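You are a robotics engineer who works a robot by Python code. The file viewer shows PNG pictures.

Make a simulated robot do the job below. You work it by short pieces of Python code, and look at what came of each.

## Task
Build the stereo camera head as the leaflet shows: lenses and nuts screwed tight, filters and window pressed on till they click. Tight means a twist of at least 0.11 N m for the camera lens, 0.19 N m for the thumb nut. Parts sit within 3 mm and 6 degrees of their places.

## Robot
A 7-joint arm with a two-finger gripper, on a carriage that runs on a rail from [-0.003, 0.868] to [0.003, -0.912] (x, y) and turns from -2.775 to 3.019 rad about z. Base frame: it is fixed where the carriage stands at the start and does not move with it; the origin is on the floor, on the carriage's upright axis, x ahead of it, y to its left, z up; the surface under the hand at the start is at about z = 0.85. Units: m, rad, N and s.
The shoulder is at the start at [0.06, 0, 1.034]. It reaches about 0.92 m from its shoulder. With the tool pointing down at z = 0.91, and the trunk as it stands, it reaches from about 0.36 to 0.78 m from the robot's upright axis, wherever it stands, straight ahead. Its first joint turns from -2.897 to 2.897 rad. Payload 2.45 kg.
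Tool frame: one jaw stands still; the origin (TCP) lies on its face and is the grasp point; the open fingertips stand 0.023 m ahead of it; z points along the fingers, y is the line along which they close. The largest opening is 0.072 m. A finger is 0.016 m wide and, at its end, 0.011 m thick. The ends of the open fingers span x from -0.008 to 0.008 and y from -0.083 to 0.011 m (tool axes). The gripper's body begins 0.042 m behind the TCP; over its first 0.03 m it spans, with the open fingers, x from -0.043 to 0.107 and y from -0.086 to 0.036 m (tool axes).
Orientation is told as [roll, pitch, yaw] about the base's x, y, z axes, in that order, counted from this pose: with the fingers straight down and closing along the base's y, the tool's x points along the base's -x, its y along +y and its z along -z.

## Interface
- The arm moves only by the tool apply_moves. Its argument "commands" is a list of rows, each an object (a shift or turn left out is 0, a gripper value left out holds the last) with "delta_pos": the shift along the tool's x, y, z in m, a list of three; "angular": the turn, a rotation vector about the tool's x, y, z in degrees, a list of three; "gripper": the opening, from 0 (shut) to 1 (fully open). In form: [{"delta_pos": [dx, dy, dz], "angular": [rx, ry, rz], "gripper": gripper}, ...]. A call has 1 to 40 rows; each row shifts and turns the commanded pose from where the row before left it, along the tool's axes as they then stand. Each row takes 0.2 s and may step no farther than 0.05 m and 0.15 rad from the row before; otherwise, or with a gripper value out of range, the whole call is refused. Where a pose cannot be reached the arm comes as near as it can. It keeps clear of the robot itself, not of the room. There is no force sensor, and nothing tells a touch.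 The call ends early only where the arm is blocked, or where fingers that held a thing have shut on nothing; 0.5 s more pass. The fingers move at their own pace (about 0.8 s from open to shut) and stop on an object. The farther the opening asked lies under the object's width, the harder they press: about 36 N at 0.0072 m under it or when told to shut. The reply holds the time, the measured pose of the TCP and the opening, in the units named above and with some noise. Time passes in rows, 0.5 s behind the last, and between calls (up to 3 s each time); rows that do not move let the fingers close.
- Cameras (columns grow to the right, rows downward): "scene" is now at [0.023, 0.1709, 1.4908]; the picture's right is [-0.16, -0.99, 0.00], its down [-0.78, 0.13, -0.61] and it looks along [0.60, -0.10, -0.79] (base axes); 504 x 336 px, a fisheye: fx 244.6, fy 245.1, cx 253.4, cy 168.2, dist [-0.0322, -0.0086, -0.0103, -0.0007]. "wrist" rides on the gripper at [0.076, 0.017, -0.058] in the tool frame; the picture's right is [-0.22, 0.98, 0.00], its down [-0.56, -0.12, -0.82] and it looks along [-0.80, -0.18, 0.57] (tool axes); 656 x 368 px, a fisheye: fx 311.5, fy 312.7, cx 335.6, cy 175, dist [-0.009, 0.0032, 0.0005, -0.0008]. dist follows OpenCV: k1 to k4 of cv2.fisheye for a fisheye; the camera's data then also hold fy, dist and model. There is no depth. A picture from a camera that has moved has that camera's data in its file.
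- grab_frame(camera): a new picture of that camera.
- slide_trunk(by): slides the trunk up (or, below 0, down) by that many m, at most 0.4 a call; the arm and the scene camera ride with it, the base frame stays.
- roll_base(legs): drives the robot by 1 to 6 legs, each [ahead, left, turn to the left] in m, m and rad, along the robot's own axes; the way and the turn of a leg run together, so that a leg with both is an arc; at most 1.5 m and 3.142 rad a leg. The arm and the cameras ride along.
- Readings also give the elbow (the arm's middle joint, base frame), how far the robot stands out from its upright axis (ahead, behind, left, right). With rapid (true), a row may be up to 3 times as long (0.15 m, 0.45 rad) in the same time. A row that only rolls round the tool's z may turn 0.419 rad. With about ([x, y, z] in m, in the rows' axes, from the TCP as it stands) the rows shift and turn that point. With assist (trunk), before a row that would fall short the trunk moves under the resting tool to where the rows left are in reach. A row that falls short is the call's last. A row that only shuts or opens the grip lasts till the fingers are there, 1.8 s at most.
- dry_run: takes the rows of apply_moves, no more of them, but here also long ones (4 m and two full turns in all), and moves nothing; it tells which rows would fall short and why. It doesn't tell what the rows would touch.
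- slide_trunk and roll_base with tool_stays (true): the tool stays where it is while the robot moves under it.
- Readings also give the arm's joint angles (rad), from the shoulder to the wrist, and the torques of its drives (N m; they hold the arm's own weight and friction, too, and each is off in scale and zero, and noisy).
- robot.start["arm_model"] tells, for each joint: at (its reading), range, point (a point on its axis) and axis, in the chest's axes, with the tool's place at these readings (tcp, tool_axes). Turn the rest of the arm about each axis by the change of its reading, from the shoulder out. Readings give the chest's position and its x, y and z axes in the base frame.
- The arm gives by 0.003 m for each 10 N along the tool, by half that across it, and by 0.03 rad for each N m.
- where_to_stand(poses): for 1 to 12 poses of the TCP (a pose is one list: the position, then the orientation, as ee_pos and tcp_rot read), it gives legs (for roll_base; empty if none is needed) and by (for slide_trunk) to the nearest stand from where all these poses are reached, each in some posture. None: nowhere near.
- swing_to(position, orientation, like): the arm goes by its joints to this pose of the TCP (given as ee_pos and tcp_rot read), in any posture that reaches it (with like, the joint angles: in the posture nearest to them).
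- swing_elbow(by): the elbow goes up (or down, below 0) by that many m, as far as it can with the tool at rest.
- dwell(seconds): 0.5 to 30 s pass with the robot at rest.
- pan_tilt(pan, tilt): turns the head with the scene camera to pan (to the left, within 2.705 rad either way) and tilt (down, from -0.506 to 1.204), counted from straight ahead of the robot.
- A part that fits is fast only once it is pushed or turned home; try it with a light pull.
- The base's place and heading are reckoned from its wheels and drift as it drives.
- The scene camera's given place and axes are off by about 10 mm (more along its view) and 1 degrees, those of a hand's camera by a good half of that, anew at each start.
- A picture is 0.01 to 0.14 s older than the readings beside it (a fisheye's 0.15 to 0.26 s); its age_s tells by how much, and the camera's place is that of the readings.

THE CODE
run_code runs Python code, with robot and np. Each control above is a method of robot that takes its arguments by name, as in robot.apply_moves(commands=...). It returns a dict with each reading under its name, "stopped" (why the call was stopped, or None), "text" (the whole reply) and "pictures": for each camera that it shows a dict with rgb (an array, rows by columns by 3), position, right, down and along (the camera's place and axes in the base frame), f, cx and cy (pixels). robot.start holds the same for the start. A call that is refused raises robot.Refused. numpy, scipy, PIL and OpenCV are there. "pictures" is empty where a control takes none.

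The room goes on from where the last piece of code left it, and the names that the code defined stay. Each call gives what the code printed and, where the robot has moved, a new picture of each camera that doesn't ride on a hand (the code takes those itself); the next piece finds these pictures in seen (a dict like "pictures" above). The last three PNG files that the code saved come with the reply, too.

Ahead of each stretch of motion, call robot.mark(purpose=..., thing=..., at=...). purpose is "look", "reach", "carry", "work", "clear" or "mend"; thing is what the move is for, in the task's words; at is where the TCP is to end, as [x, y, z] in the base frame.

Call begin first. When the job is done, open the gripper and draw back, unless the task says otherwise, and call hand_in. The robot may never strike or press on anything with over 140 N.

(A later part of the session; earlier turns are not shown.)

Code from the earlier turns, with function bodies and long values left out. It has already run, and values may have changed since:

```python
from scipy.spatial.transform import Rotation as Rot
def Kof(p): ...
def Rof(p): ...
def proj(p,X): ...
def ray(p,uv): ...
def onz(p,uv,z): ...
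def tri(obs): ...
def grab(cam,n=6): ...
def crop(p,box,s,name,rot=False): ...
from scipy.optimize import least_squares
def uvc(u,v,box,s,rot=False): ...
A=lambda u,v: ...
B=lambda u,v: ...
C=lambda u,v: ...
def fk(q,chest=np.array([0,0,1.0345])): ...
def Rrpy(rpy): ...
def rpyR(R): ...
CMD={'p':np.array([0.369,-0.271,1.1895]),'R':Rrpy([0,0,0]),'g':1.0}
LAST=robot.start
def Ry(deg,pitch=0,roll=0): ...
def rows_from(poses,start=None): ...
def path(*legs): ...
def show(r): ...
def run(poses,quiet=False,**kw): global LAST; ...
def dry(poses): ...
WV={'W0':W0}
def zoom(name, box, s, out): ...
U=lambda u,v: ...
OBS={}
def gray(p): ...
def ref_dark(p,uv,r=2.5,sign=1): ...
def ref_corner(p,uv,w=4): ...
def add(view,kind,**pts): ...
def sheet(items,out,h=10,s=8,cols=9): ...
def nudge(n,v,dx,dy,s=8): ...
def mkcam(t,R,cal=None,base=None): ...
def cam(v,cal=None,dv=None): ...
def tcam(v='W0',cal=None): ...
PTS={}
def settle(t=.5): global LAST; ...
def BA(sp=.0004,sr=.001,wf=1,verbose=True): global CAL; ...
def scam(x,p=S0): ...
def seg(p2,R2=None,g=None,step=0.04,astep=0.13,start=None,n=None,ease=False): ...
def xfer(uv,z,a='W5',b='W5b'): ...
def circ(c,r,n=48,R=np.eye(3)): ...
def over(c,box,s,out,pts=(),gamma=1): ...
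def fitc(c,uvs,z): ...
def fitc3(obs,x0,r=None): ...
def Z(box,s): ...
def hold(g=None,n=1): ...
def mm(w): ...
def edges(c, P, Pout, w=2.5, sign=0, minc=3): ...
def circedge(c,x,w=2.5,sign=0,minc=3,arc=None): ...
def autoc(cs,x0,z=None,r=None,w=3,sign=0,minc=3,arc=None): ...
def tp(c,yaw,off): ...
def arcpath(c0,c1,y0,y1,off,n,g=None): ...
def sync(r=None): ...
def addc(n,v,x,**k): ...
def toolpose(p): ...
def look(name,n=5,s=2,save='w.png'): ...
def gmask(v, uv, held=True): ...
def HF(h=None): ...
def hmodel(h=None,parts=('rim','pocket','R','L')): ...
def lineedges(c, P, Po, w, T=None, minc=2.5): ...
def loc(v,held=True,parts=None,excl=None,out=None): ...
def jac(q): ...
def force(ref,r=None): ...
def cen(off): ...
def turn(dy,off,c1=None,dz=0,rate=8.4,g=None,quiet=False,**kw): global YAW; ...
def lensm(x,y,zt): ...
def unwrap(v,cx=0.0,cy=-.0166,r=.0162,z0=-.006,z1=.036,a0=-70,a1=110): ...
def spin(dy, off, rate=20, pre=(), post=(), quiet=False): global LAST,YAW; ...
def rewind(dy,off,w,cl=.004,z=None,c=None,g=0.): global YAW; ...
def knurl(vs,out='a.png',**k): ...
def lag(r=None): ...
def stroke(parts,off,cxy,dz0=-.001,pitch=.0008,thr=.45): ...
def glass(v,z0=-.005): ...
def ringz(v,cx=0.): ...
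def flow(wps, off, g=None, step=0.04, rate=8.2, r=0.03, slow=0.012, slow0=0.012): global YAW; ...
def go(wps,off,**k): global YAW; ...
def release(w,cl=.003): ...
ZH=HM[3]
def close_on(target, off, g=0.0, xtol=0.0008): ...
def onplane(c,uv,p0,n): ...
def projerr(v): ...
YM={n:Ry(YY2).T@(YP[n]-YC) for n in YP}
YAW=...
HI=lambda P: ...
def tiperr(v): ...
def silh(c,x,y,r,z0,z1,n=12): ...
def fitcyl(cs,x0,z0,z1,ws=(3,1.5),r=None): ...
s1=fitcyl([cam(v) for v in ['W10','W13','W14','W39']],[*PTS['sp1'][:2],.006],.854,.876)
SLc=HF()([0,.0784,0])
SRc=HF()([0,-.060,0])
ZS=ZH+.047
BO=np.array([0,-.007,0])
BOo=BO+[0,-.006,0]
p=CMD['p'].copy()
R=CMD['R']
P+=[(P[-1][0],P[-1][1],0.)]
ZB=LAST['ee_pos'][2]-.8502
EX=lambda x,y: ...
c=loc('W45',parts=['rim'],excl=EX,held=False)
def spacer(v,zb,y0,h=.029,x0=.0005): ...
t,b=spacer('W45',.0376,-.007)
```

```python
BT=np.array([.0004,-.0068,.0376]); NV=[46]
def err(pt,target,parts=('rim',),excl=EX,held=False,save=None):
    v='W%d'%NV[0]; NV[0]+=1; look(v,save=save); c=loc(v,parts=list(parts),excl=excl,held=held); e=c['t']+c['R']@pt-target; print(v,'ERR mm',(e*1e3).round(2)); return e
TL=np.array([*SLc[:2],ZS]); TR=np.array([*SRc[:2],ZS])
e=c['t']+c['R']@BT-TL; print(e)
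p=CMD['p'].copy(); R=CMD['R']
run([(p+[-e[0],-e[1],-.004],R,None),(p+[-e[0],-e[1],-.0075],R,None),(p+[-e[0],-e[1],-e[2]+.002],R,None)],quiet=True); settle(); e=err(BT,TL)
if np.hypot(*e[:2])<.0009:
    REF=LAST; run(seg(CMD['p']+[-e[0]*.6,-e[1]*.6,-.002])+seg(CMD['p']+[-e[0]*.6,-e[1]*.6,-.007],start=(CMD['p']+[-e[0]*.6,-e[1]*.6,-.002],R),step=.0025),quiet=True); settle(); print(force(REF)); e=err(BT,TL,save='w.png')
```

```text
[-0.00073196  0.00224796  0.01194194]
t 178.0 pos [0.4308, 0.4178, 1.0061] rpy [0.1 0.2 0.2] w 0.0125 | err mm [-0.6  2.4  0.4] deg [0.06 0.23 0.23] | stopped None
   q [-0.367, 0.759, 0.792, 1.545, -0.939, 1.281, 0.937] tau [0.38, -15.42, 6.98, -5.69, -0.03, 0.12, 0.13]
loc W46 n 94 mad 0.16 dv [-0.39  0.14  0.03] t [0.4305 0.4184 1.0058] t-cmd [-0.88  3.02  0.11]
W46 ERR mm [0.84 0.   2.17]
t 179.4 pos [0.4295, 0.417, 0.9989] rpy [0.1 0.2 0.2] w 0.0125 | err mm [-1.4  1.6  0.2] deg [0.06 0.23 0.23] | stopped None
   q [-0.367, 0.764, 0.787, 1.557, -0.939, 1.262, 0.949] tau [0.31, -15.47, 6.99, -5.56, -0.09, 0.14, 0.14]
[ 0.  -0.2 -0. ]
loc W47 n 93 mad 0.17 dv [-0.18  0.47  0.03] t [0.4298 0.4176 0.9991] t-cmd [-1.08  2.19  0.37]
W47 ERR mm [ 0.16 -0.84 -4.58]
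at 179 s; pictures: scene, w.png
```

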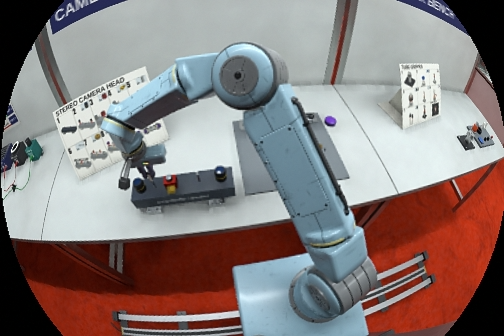

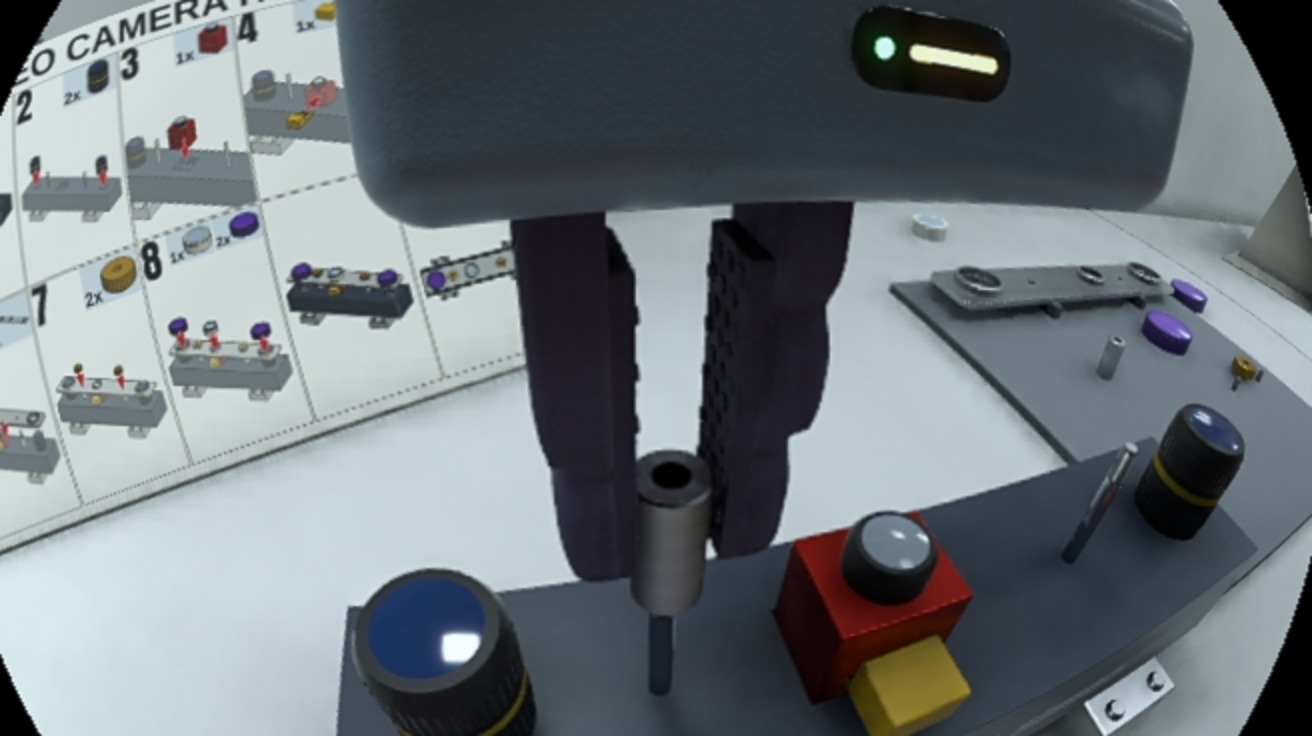

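```python
SLc=HF()([0,.078,0]); TL=np.array([*SLc[:2],ZS])
run(seg(CMD['p']+[0,.0003,-.021],step=.006)); print(force(REF))
if LAST['ee_pos'][2]-CMD['p'][2]<.0035:
    run(seg(CMD['p']+[0,0,-.0225],step=.006,ease=True),quiet=True); settle(); print(force(REF))
e=err(BT,SLc,save='w.png')
```

```text
t 180.5 pos [0.4296, 0.4169, 0.979] rpy [0.1 0.2 0.2] w 0.0125 | err mm [-1.3  1.2  1.3] deg [0.06 0.23 0.23] | stopped None
   q [-0.375, 0.791, 0.771, 1.576, -0.944, 1.211, 0.983] tau [0.1, -16.3, 6.15, -5.52, -0.14, 0.1, 0.13]
[ 0.6 -0.7  0.1]
t 182.2 pos [0.4289, 0.4175, 0.958] rpy [-0.1  0.1  0.2] w 0.0125 | err mm [-2.   1.8  2.8] deg [-0.06  0.11  0.23] | stopped None
   q [-0.386, 0.815, 0.752, 1.597, -0.951, 1.161, 1.021] tau [-0.07, -14.31, 6.17, -4.09, 0.14, 0.0, 0.13]
[-0.7  0.3 -4.1]
loc W48 n 107 mad 0.21 dv [ 0.14  0.15 -0.36] t [0.429  0.418  0.9577] t-cmd [-1.91  2.31  2.46]
W48 ERR mm [-0.64 -0.03  1.02]
at 182 s; pictures: scene, w.png
```

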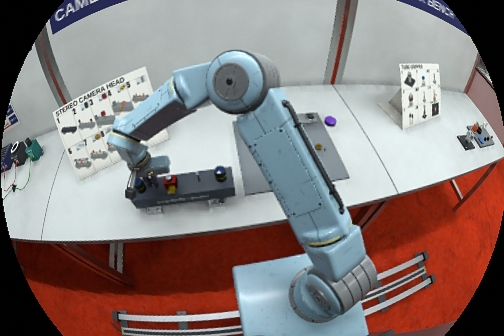

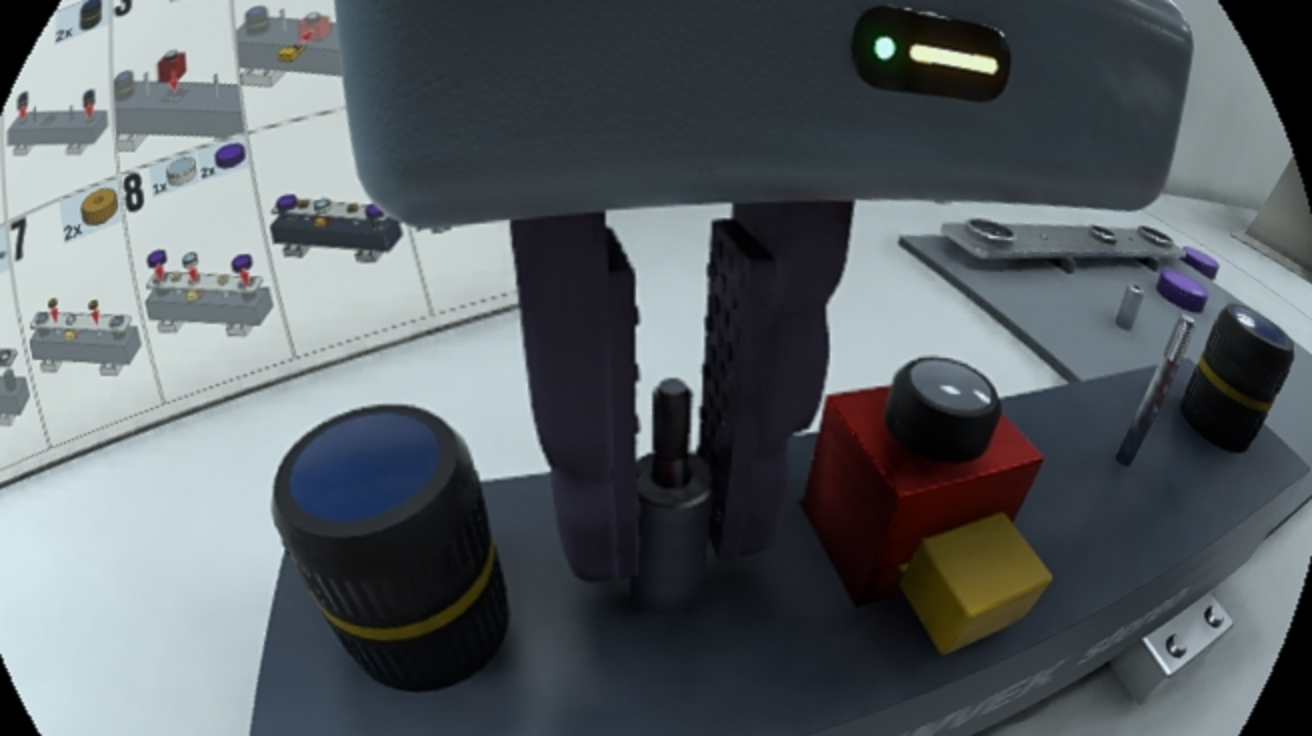

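```python
SM=np.array([[-.015-.0005-(YM[n][0]+.0085),.025+YM[n][1],.0055+.0117-YM[n][2]] for n in ['tNL','tFL','tFR','tNR','bNL','bNR']])
PM=np.array([[-.0148,.025+.0178,.0283],[-.0148,.025-.0178,.0283],[.0148,.025+.0178,.0283]])
za=over(cam('W48'),(790,340,1070,670),7,'a.png',[HF()(SM),HF()(PM)],gamma=.7)
zb_=over(cam('W44'),(0,70,160,270),10,'b.png',[HF()(SM),HF()(PM)],gamma=.7)
```

```text
at 182 s; pictures: a.png, b.png
```

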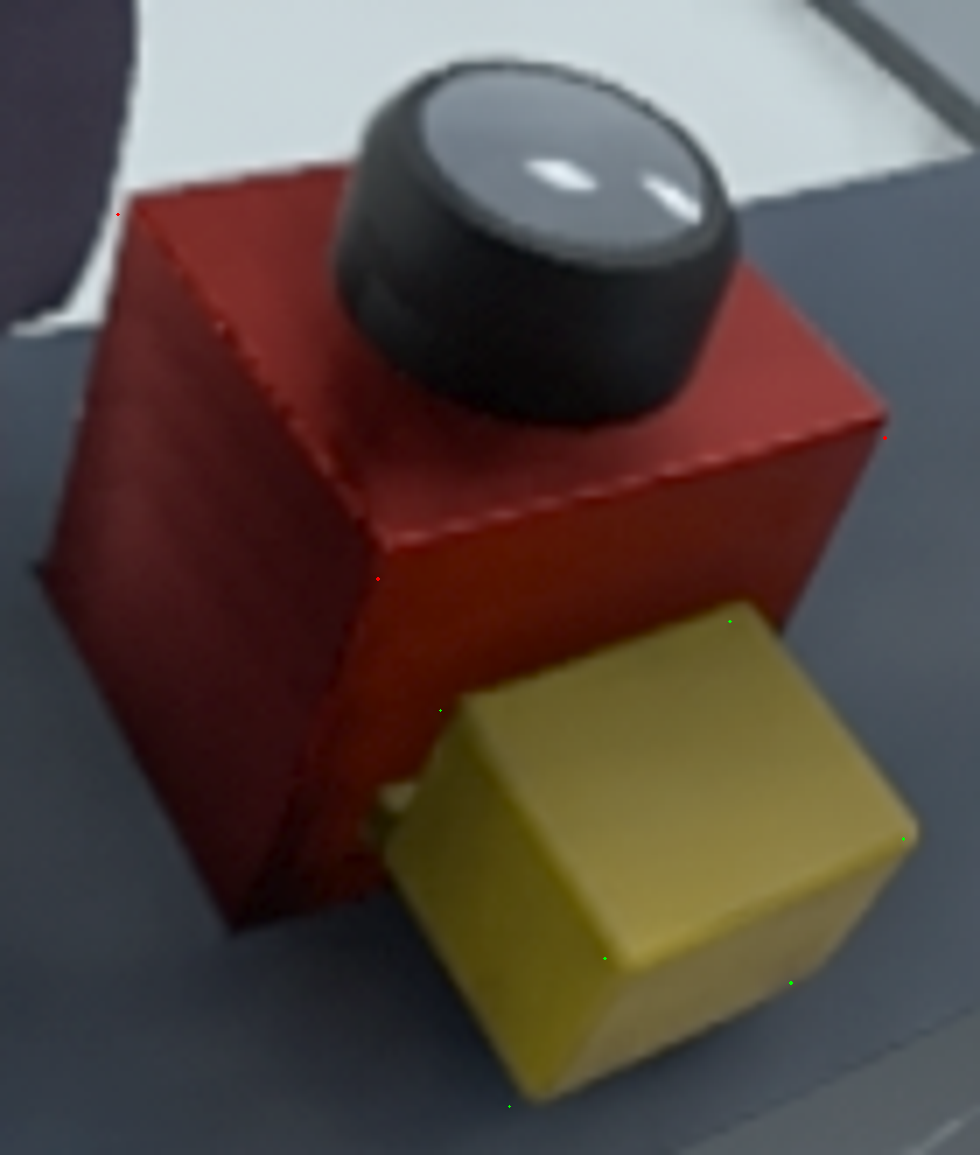

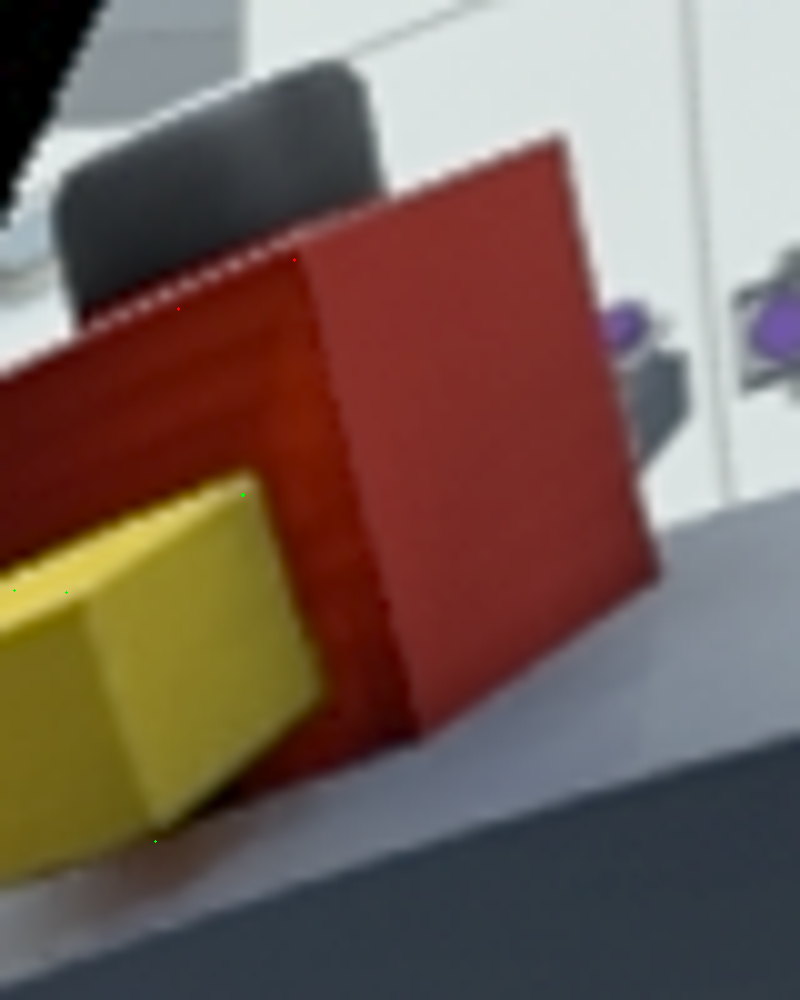

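```python
Mb={n:np.array([-YM[n][0],YM[n][1],-YM[n][2]]) for n in YM}
ob=[('W48',dict(tNL=za(625,965),tFL=za(463,697),tFR=za(745,598),tNR=za(920,830),bNL=za(537,1108),bNR=za(812,975))),('W44',dict(tFR=zb_(252,468),tNR=zb_(88,600),bNR=zb_(160,832)))]
s=least_squares(lambda x:np.concatenate([proj(cam(v),HF()(Rot.from_rotvec(x[3:]).apply(Mb[n])+x[:3]))-uv for v,o in ob for n,uv in o.items()]),[-.024,.025,.017,0,0,0]); print((s.x[:3]*1e3).round(1),np.degrees(s.x[3:]).round(1),s.fun.round(1))
print('proj corner',HI(tri([(cam('W48'),za(889,413)),(cam('W44'),zb_(302,235))])[0])*1e3)
robot.mark(purpose='clear',thing='spacer',at=[*CMD['p'][:2],1.01])
p=CMD['p'].copy(); run([(p+[0,0,.001],R,None),(p+[0,0,.001],R,mm(20)),(p+[0,.002,.003],R,None)],quiet=True)
S2=np.array([.5822,.0417]); robot.mark(purpose='reach',thing='second spacer',at=tp([*S2,.893],0,BO)[0].tolist())
c=cen(BOo); P=flow([([c[0],c[1],1.025],0),([*(S2+[.001,0]),.975],0)],BOo); P=[(p,R,mm(28) if i>4 else None) for i,(p,R,_) in enumerate(P)]
run(P,quiet=True); settle(); look('P1',save='a.png')
run(seg(CMD['p']+[0,0,-.082],step=.025,ease=True),quiet=True); settle(); look('P2')
c=cam('P2'); a=c['R'].T@(np.array([*S2,.8565])-c['t']); print(a); t,b=spacer('P2',a[2],a[1],x0=a[0])
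```

```text
[-24.4  23.9  17.6] [-0.6 -2.   0.9] [-0.6  0.7  0.  -1.3 -0.5 -1.7 -0.3 -0.3  0.9  1.2  0.7  0.9  0.4 -1.
  1.1  1.7 -1.3  0.4]
proj corner [-14.09857188   6.85203252  29.45183977]
t 187.0 pos [0.5823, 0.0581, 0.9747] rpy [0.1 0.  0.3] w 0.0274 | err mm [-0.9  3.4 -0.3] deg [0.06 0.   0.34] | stopped None
   q [0.396, 0.731, 0.775, 1.709, -0.909, 1.122, 0.302] tau [0.28, -15.08, 6.56, -5.35, -0.17, 0.03, 0.17]
t 188.9 pos [0.5834, 0.0572, 0.8924] rpy [0.1 0.  0.2] w 0.0274 | err mm [ 0.2  2.5 -0.6] deg [0.06 0.   0.23] | stopped None
   q [0.351, 0.855, 0.698, 1.759, -0.981, 0.942, 0.456] tau [0.18, -15.43, 6.82, -4.45, -0.15, 0.06, 0.1]
[ 0.00116179 -0.01602819  0.03664445]
circle [-0.00039 -0.01653  0.00764  0.00329] n [60] mad mm 0.04
circle [ 0.00066 -0.01605  0.03634  0.007  ] n [25] mad mm 0.068
at 189 s; pictures: scene, a.png, w.png
```

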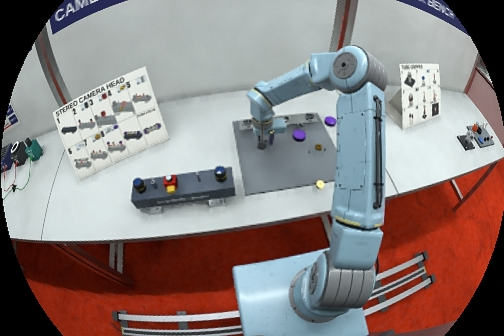

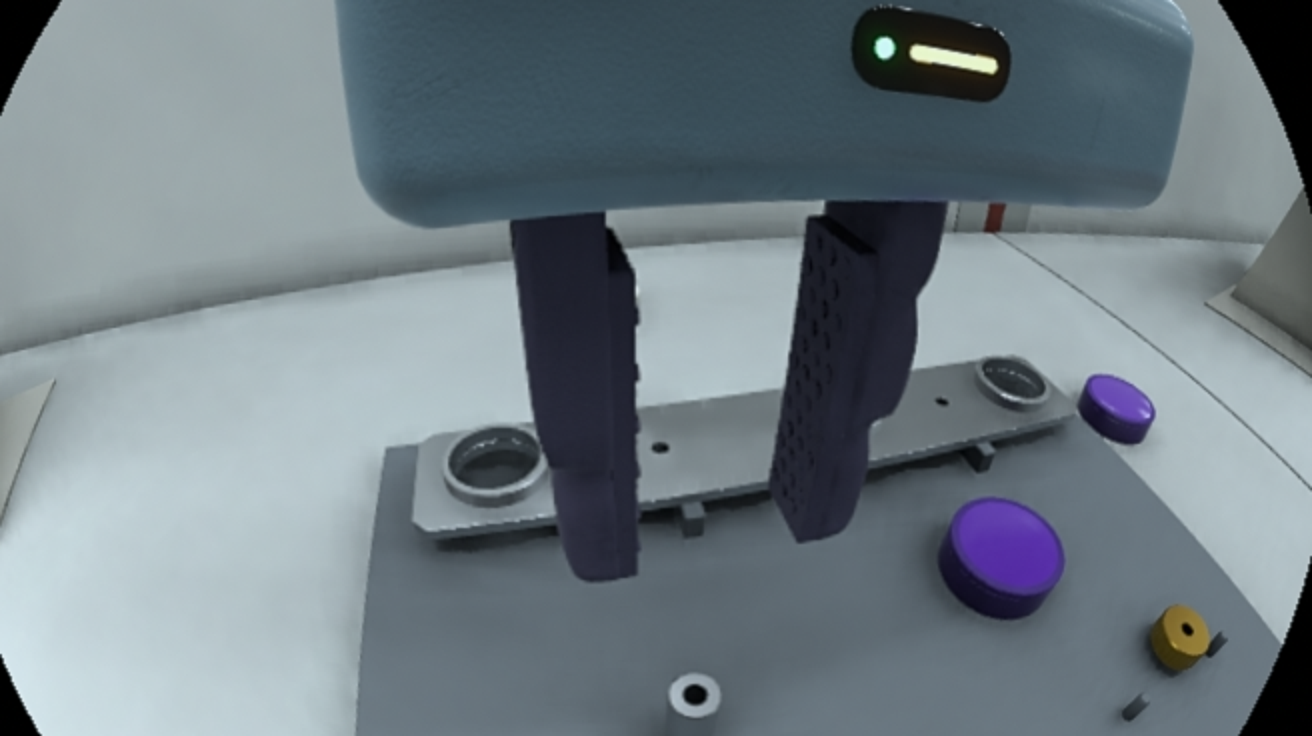

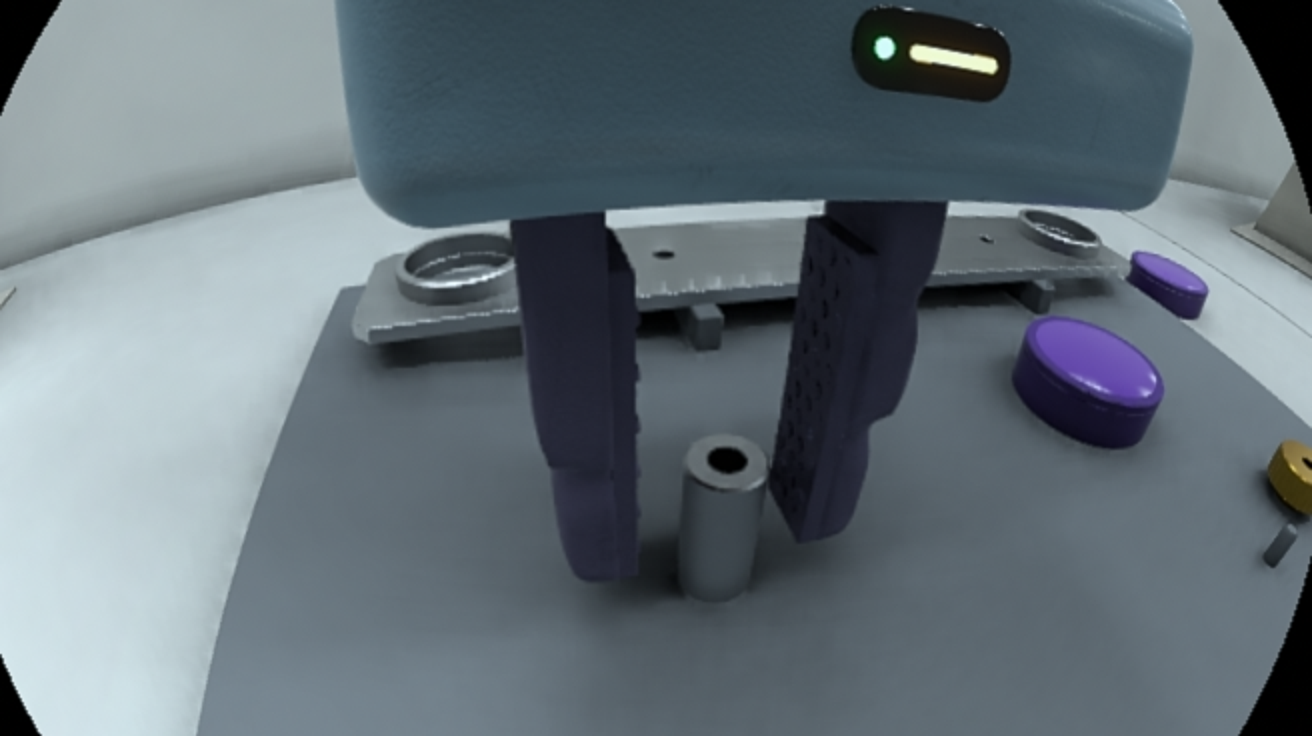

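```python
P=seg(CMD['p']+[-.0004,-.0085,0],n=2); P+=[(P[-1][0],P[-1][1],0.)]; run(P); ZB=LAST['ee_pos'][2]-.856; print(ZB)
robot.mark(purpose='carry',thing='second spacer',at=tp([*SRc[:2],ZH+ZB],0,BO)[0].tolist())
c=cen(BO); xy=SRc[:2]+[.0015,-.002]
go([([c[0],c[1],.98],0),([.47,.22,1.035],0),([*xy,1.03],0),([*xy,ZS+ZB+.006],0)],BO,r=.03,slow=.005); settle(); look('P3')
t,b=spacer('P3',ZB,-.007,h=.030); BT=np.array([b[0]-.0002,b[1],ZB]); e=err(BT,TR)
over(tcam('P3'),(590,410,780,720),7,'b.png',[circ(t[:3],t[3],24),circ(b[:3],.007,24)],gamma=.7);
```

```text
t 190.3 pos [0.5841, 0.0483, 0.8941] rpy [0.1 0.  0.3] w 0.0127 | err mm [1.3 2.1 1.1] deg [0.06 0.   0.34] | stopped None
   q [0.367, 0.852, 0.696, 1.763, -0.979, 0.939, 0.438] tau [0.36, -15.23, 6.59, -4.67, -0.13, -0.01, 0.14]
0.03810000000000002
t 193.7 pos [0.4309, 0.2802, 1.0121] rpy [0.1 0.  0.2] w 0.0127 | err mm [-0.1  1.9  2. ] deg [0.06 0.   0.23] | stopped None
   q [-0.012, 0.571, 0.88, 1.899, -0.838, 1.087, 0.853] tau [-0.02, -12.0, 5.82, -5.66, -0.12, 0.07, 0.15]
circle [-0.00068 -0.00744  0.0081   0.00332] n [60] mad mm 0.034
circle [-0.00014 -0.00738  0.0378   0.007  ] n [25] mad mm 0.09
loc W49 n 60 mad 0.11 dv [0.22 0.06 0.1 ] t [0.4313 0.2801 1.0128] t-cmd [0.26 1.82 2.65]
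W49 ERR mm [ 2.1  -0.53  8.65]
at 194 s; pictures: scene, w.png, b.png
```

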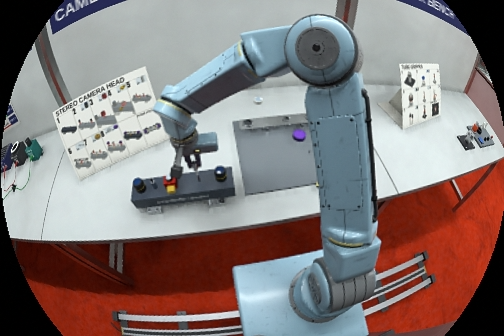

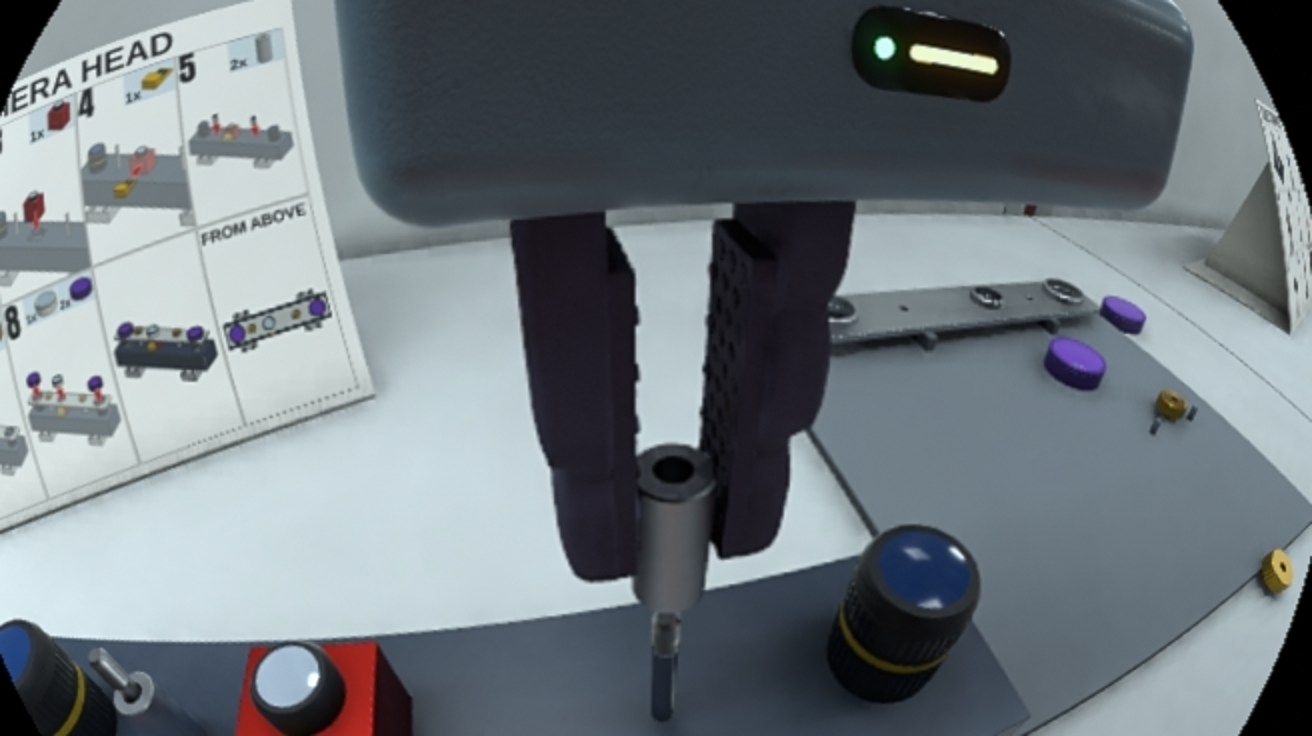

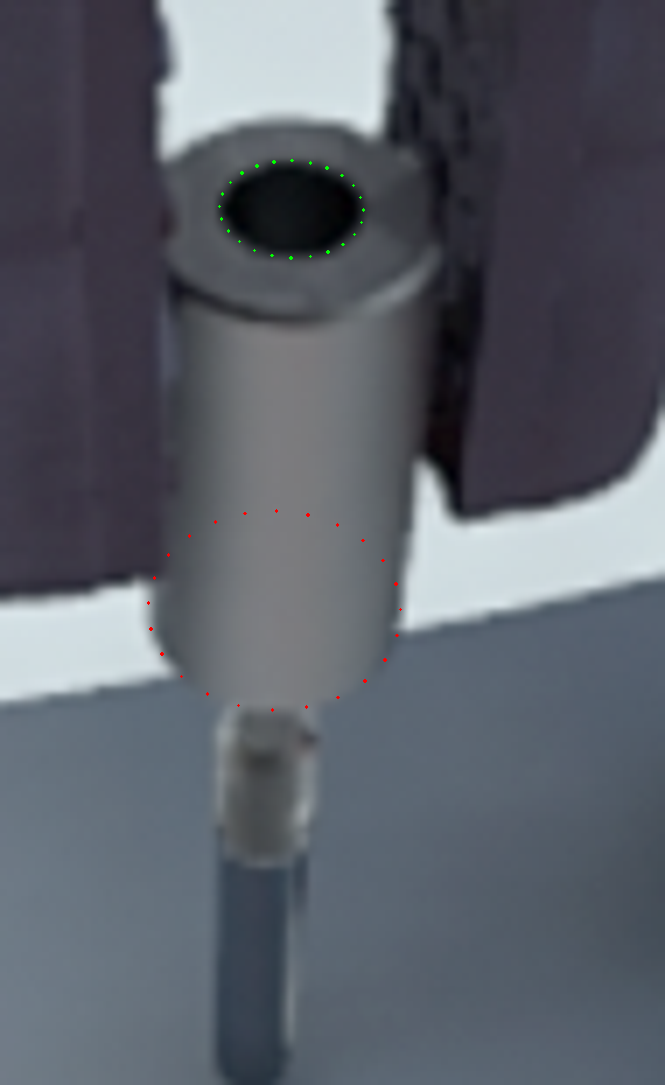

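```python
def approach(e,h,gain=1.,n=3):
    p=CMD['p'].copy(); R=CMD['R']; dz=-e[2]+h
    if abs(dz)<.0015: n=1
    run([(p+[-e[0]*gain,-e[1]*gain,dz*(i+1)/n],R,None) for i in range(n)],quiet=True); settle()
approach(e,.002); e=err(BT,TR)
if np.hypot(*e[:2])>.0009: approach(e,.0012); e=err(BT,TR)
if np.hypot(*e[:2])<.0009:
    REF=LAST; approach(e,-.005,.6); print(force(REF)); e=err(BT,TR,save='w.png')
```

```text
t 195.1 pos [0.4291, 0.2808, 1.0049] rpy [0.1 0.  0.3] w 0.0127 | err mm [0.2 2.  1.4] deg [0.06 0.   0.34] | stopped None
   q [-0.019, 0.578, 0.869, 1.913, -0.841, 1.063, 0.874] tau [0.34, -12.56, 5.78, -5.44, -0.08, 0.13, 0.15]
loc W50 n 60 mad 0.21 dv [ 0.43 -0.59  0.75] t [0.4295 0.2806 1.005 ] t-cmd [0.5  1.83 1.56]
W50 ERR mm [0.25 0.04 0.9 ]
t 196.4 pos [0.4292, 0.2785, 1.001] rpy [ 0.3 -0.3  0.3] w 0.0127 | err mm [ 0.4 -0.3  3.4] deg [ 0.34 -0.34  0.29] | stopped None
   q [-0.023, 0.581, 0.864, 1.922, -0.846, 1.045, 0.888] tau [0.18, -9.92, 4.4, -3.05, 0.36, 0.79, 0.12]
[-3.1 -2.5 -5.8]
loc W51 n 59 mad 0.19 dv [ 0.17  0.13 -0.07] t [0.4298 0.2793 1.0011] t-cmd [0.99 0.49 3.5 ]
W51 ERR mm [ 0.85 -1.19 -3.08]
at 196 s; pictures: scene, w.png
```

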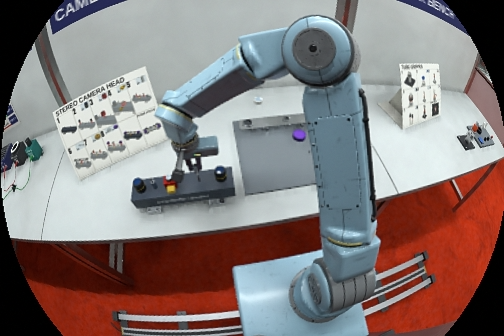

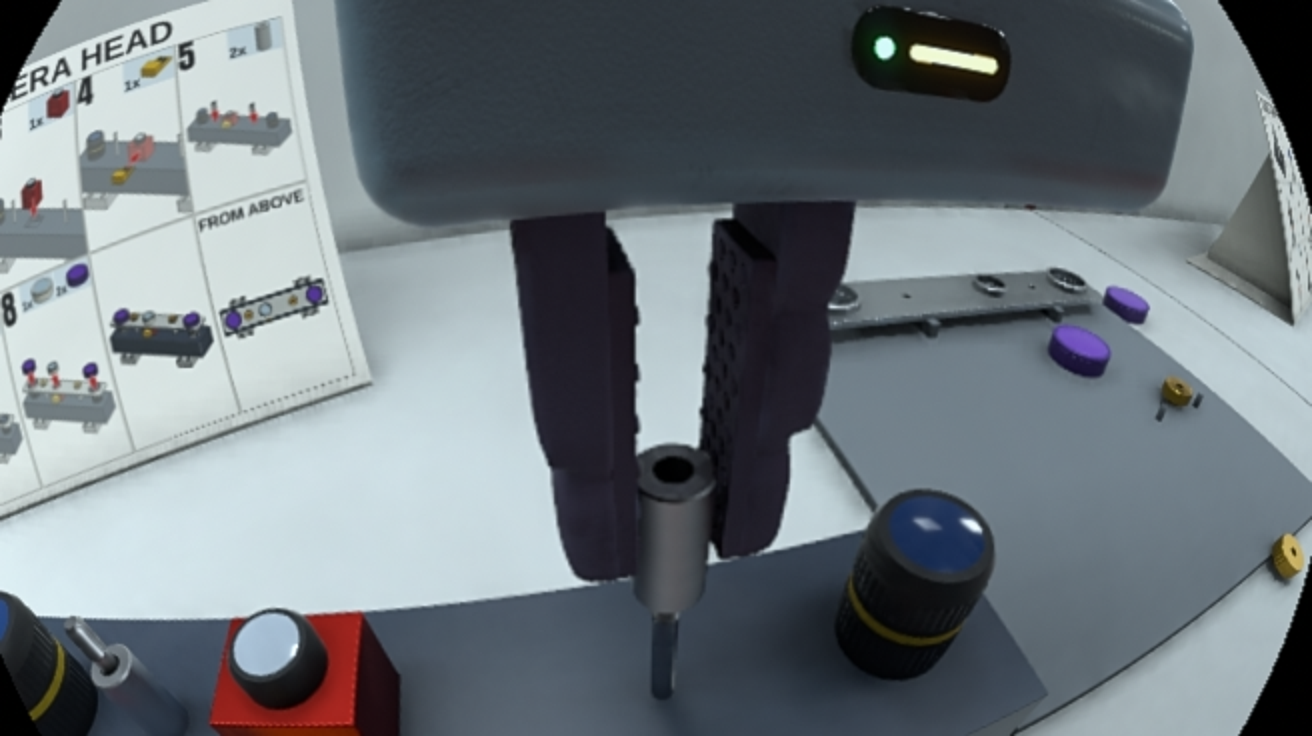

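```python
p=CMD['p'].copy(); R=CMD['R']
run([(p+[.0002,.001,.0008],R,None),(p+[.0003,.0013,0],R,None),(p+[.0003,.0013,-.001],R,None)],quiet=True); settle(); print(force(REF)); e=err(BT,TR)
if LAST['ee_pos'][2]-CMD['p'][2]<.0027:
    run(seg(CMD['p']+[0,0,-.019],step=.005)); print(force(REF))
    if LAST['ee_pos'][2]-CMD['p'][2]<.0035:
        run(seg(CMD['p']+[0,0,-.0245],step=.006,ease=True),quiet=True); settle(); print(force(REF))
    e=err(BT,SRc,save='w.png')
```

```text
t 197.6 pos [0.4298, 0.2805, 1.0001] rpy [-0.1 -0.2  0.2] w 0.0127 | err mm [0.7 0.4 3.5] deg [-0.11 -0.23  0.17] | stopped None
   q [-0.031, 0.585, 0.857, 1.92, -0.852, 1.047, 0.894] tau [-1.59, -11.59, 7.42, -4.13, 0.87, 0.21, 0.21]
[-4.8  3.  -1.9]
loc W52 n 57 mad 0.38 dv [ 0.75 -0.47  1.04] t [0.4306 0.2803 1.0002] t-cmd [1.5  0.21 3.62]
W52 ERR mm [ 1.58 -0.41 -3.92]
at 198 s; pictures: scene
```

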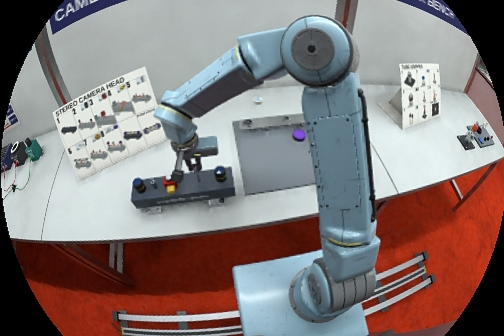

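```python
run(path(dict(p2=CMD['p']+[.0013,-.0004,-.001]),dict(p2=CMD['p']+[.0014,-.0004,-.012],step=.004))); print(force(REF))
if LAST['ee_pos'][2]-CMD['p'][2]<.004:
    run(seg(CMD['p']+[0,0,-.016],step=.005)); print(force(REF))
    if LAST['ee_pos'][2]-CMD['p'][2]<.004:
        run(seg(CMD['p']+[0,0,-.0165],step=.006,ease=True),quiet=True)
settle(); print(force(REF)); e=err(BT,SRc,save='w.png')
```

```text
t 198.7 pos [0.4295, 0.2803, 0.9854] rpy [0.1 0.  0.3] w 0.0127 | err mm [-1.   0.6  0.8] deg [0.11 0.   0.29] | stopped None
   q [-0.042, 0.606, 0.84, 1.93, -0.859, 1.014, 0.915] tau [-0.06, -12.36, 6.16, -5.26, 0.22, 0.1, 0.14]
[-1.2  1.  -0.3]
t 199.9 pos [0.4299, 0.2814, 0.9701] rpy [0.1 0.  0.4] w 0.0127 | err mm [-0.6  1.7  1.5] deg [0.11 0.   0.4 ] | stopped None
   q [-0.059, 0.628, 0.817, 1.946, -0.874, 0.972, 0.949] tau [-0.35, -12.21, 5.81, -5.45, -0.07, -0.01, 0.2]
[ 0.2  1.  -1.2]
t 201.4 pos [0.4298, 0.2794, 0.9545] rpy [ 0.  -0.1  0.4] w 0.0127 | err mm [-0.7 -0.3  2.4] deg [ 0.   -0.11  0.4 ] | stopped None
   q [-0.079, 0.649, 0.791, 1.958, -0.89, 0.935, 0.983] tau [-1.21, -11.56, 6.38, -3.69, 0.44, 0.05, 0.1]
[-3.1  1.9 -3.6]
loc W53 n 56 mad 0.22 dv [-0.02  0.11  0.26] t [0.4304 0.2803 0.9554] t-cmd [-0.13  0.61  3.29]
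W53 ERR mm [ 1.28 -0.36 -1.76]
at 201 s; pictures: scene, w.png
```

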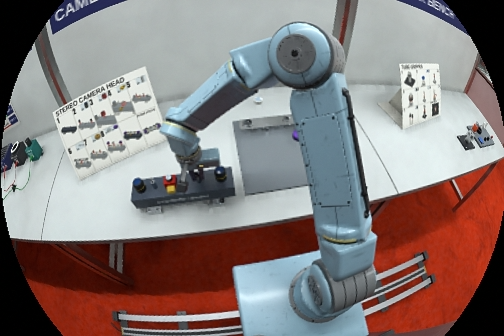

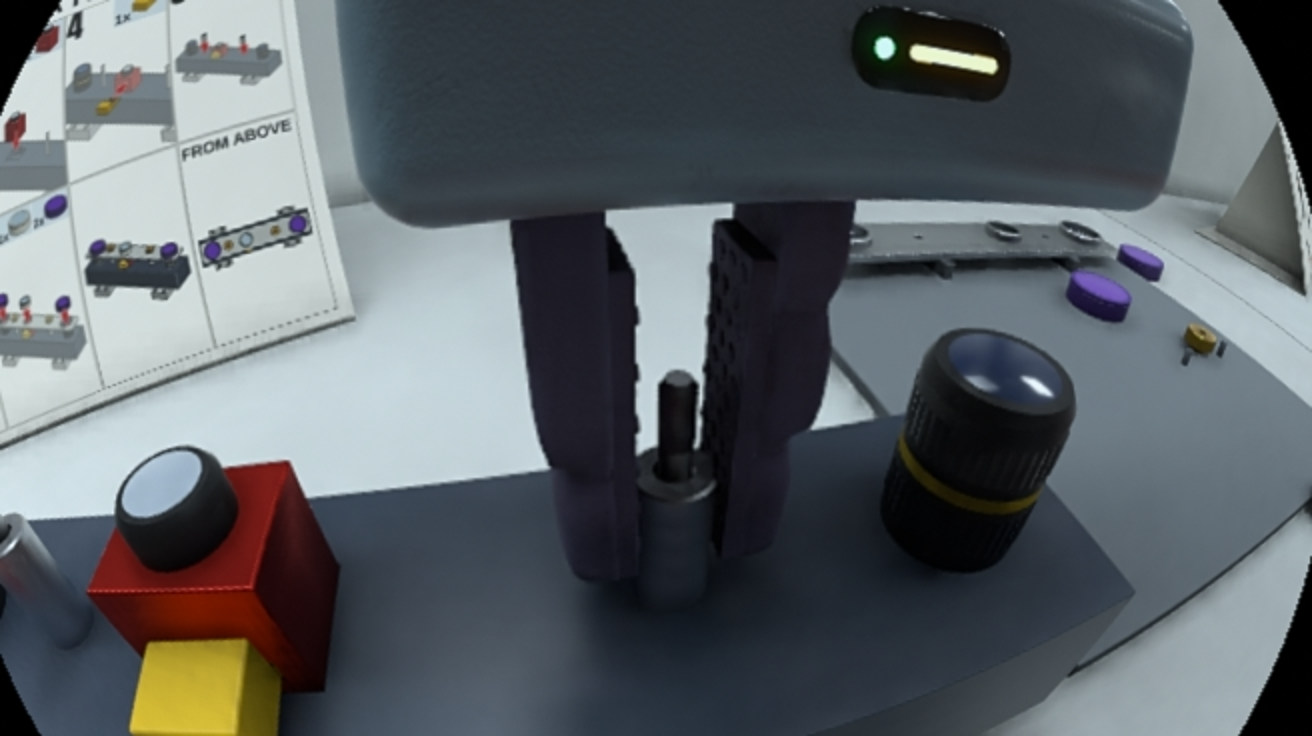

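```python
add('P1','c',matFL=(384,448),stB=(55,378),st2=(1204,304)); add('P1','m',holeL=ref_dark(WV['P1'],U(660,447),6),holeR=ref_dark(WV['P1'],U(942,401),5),sp2=ref_dark(WV['P1'],U(695,694),8),nut2=ref_dark(WV['P1'],U(1187,629),5))
add('P2','c',matFL=(342,288),st2=(1231,230)); add('P2','m',holeL=ref_dark(WV['P2'],U(664,254),7),holeR=ref_dark(WV['P2'],U(987,239),4),sp2=ref_dark(WV['P2'],U(727,460),13))
add('P3','c',hNR=(1030,716),st2=(1184,268),lfBR=(375,396)); add('P3','d',holeL=(904,308),holeR=(1029,298),nut2=(1173,399),nut1=(1284,567))
BA(sp=.00035,wf=.7,verbose=False)
for n in ['cR','cL','holeL','holeR','sp2','nut1','nut2','win','matFL','matNL','matNR']: print(n,PTS[n].round(4),[round(float(np.linalg.norm(proj(cam(v),PTS[n])-uv)),1) for v,uv in OBS[n].items()])
za=over(cam('P1'),(390,390,790,570),7,'a.png',gamma=.8); zb_=over(cam('P2'),(330,200,810,380),6,'b.png',gamma=.8); zc_=over(cam('P1'),(860,335,1180,490),9,'c.png',gamma=.8)
```

```text
cal mm [-3.95 -2.51 -1.85] deg [-0.11 -0.27 -0.35] sd [0.17 0.16 0.48] [0.03 0.04 0.04] cost 115.2 dof 326
fingers [array([ 1.5, -0. ]), array([2.1, 0.3]), array([-0.5,  1. ])]
cR [0.4299 0.2083 0.9189] [0.3, 0.3, 0.1, 0.2, 0.1, 0.2]
cL [0.4287 0.4582 0.919 ] [0.1, 0.2, 0.1]
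holeL [0.6953 0.0238 0.8737] [0.2, 0.2, 0.0, 0.1, 0.4, 0.1, 0.1, 0.1, 0.1]
holeR [ 0.6959 -0.1139  0.8736] [0.1, 0.1, 0.2, 0.3, 0.5, 0.7]
sp2 [0.5822 0.0416 0.887 ] [0.2, 0.1, 0.1, 0.1, 0.5, 0.2, 0.2, 0.1]
nut1 [ 0.3906 -0.0987  0.8642] [0.2, 0.1, 0.1, 0.2, 0.2, 0.1, 0.0, 0.4]
nut2 [ 0.5431 -0.1454  0.871 ] [0.2, 0.1, 0.2, 0.1, 0.1, 0.1, 0.1]
win [0.8564 0.017  0.8649] [0.1, 0.2, 0.2]
matFL [0.7397 0.1439 0.8563] [0.2, 0.4, 0.2, 0.2, 0.1, 0.1, 0.2]
matNL [0.4    0.1427 0.8498] [0.3, 0.7, 0.2, 0.1, 0.6, 0.3, 0.6]
matNR [ 0.4017 -0.2166  0.8564] [0.0, 0.1, 0.1, 0.1, 0.2]
at 201 s; pictures: a.png, b.png, c.png
```

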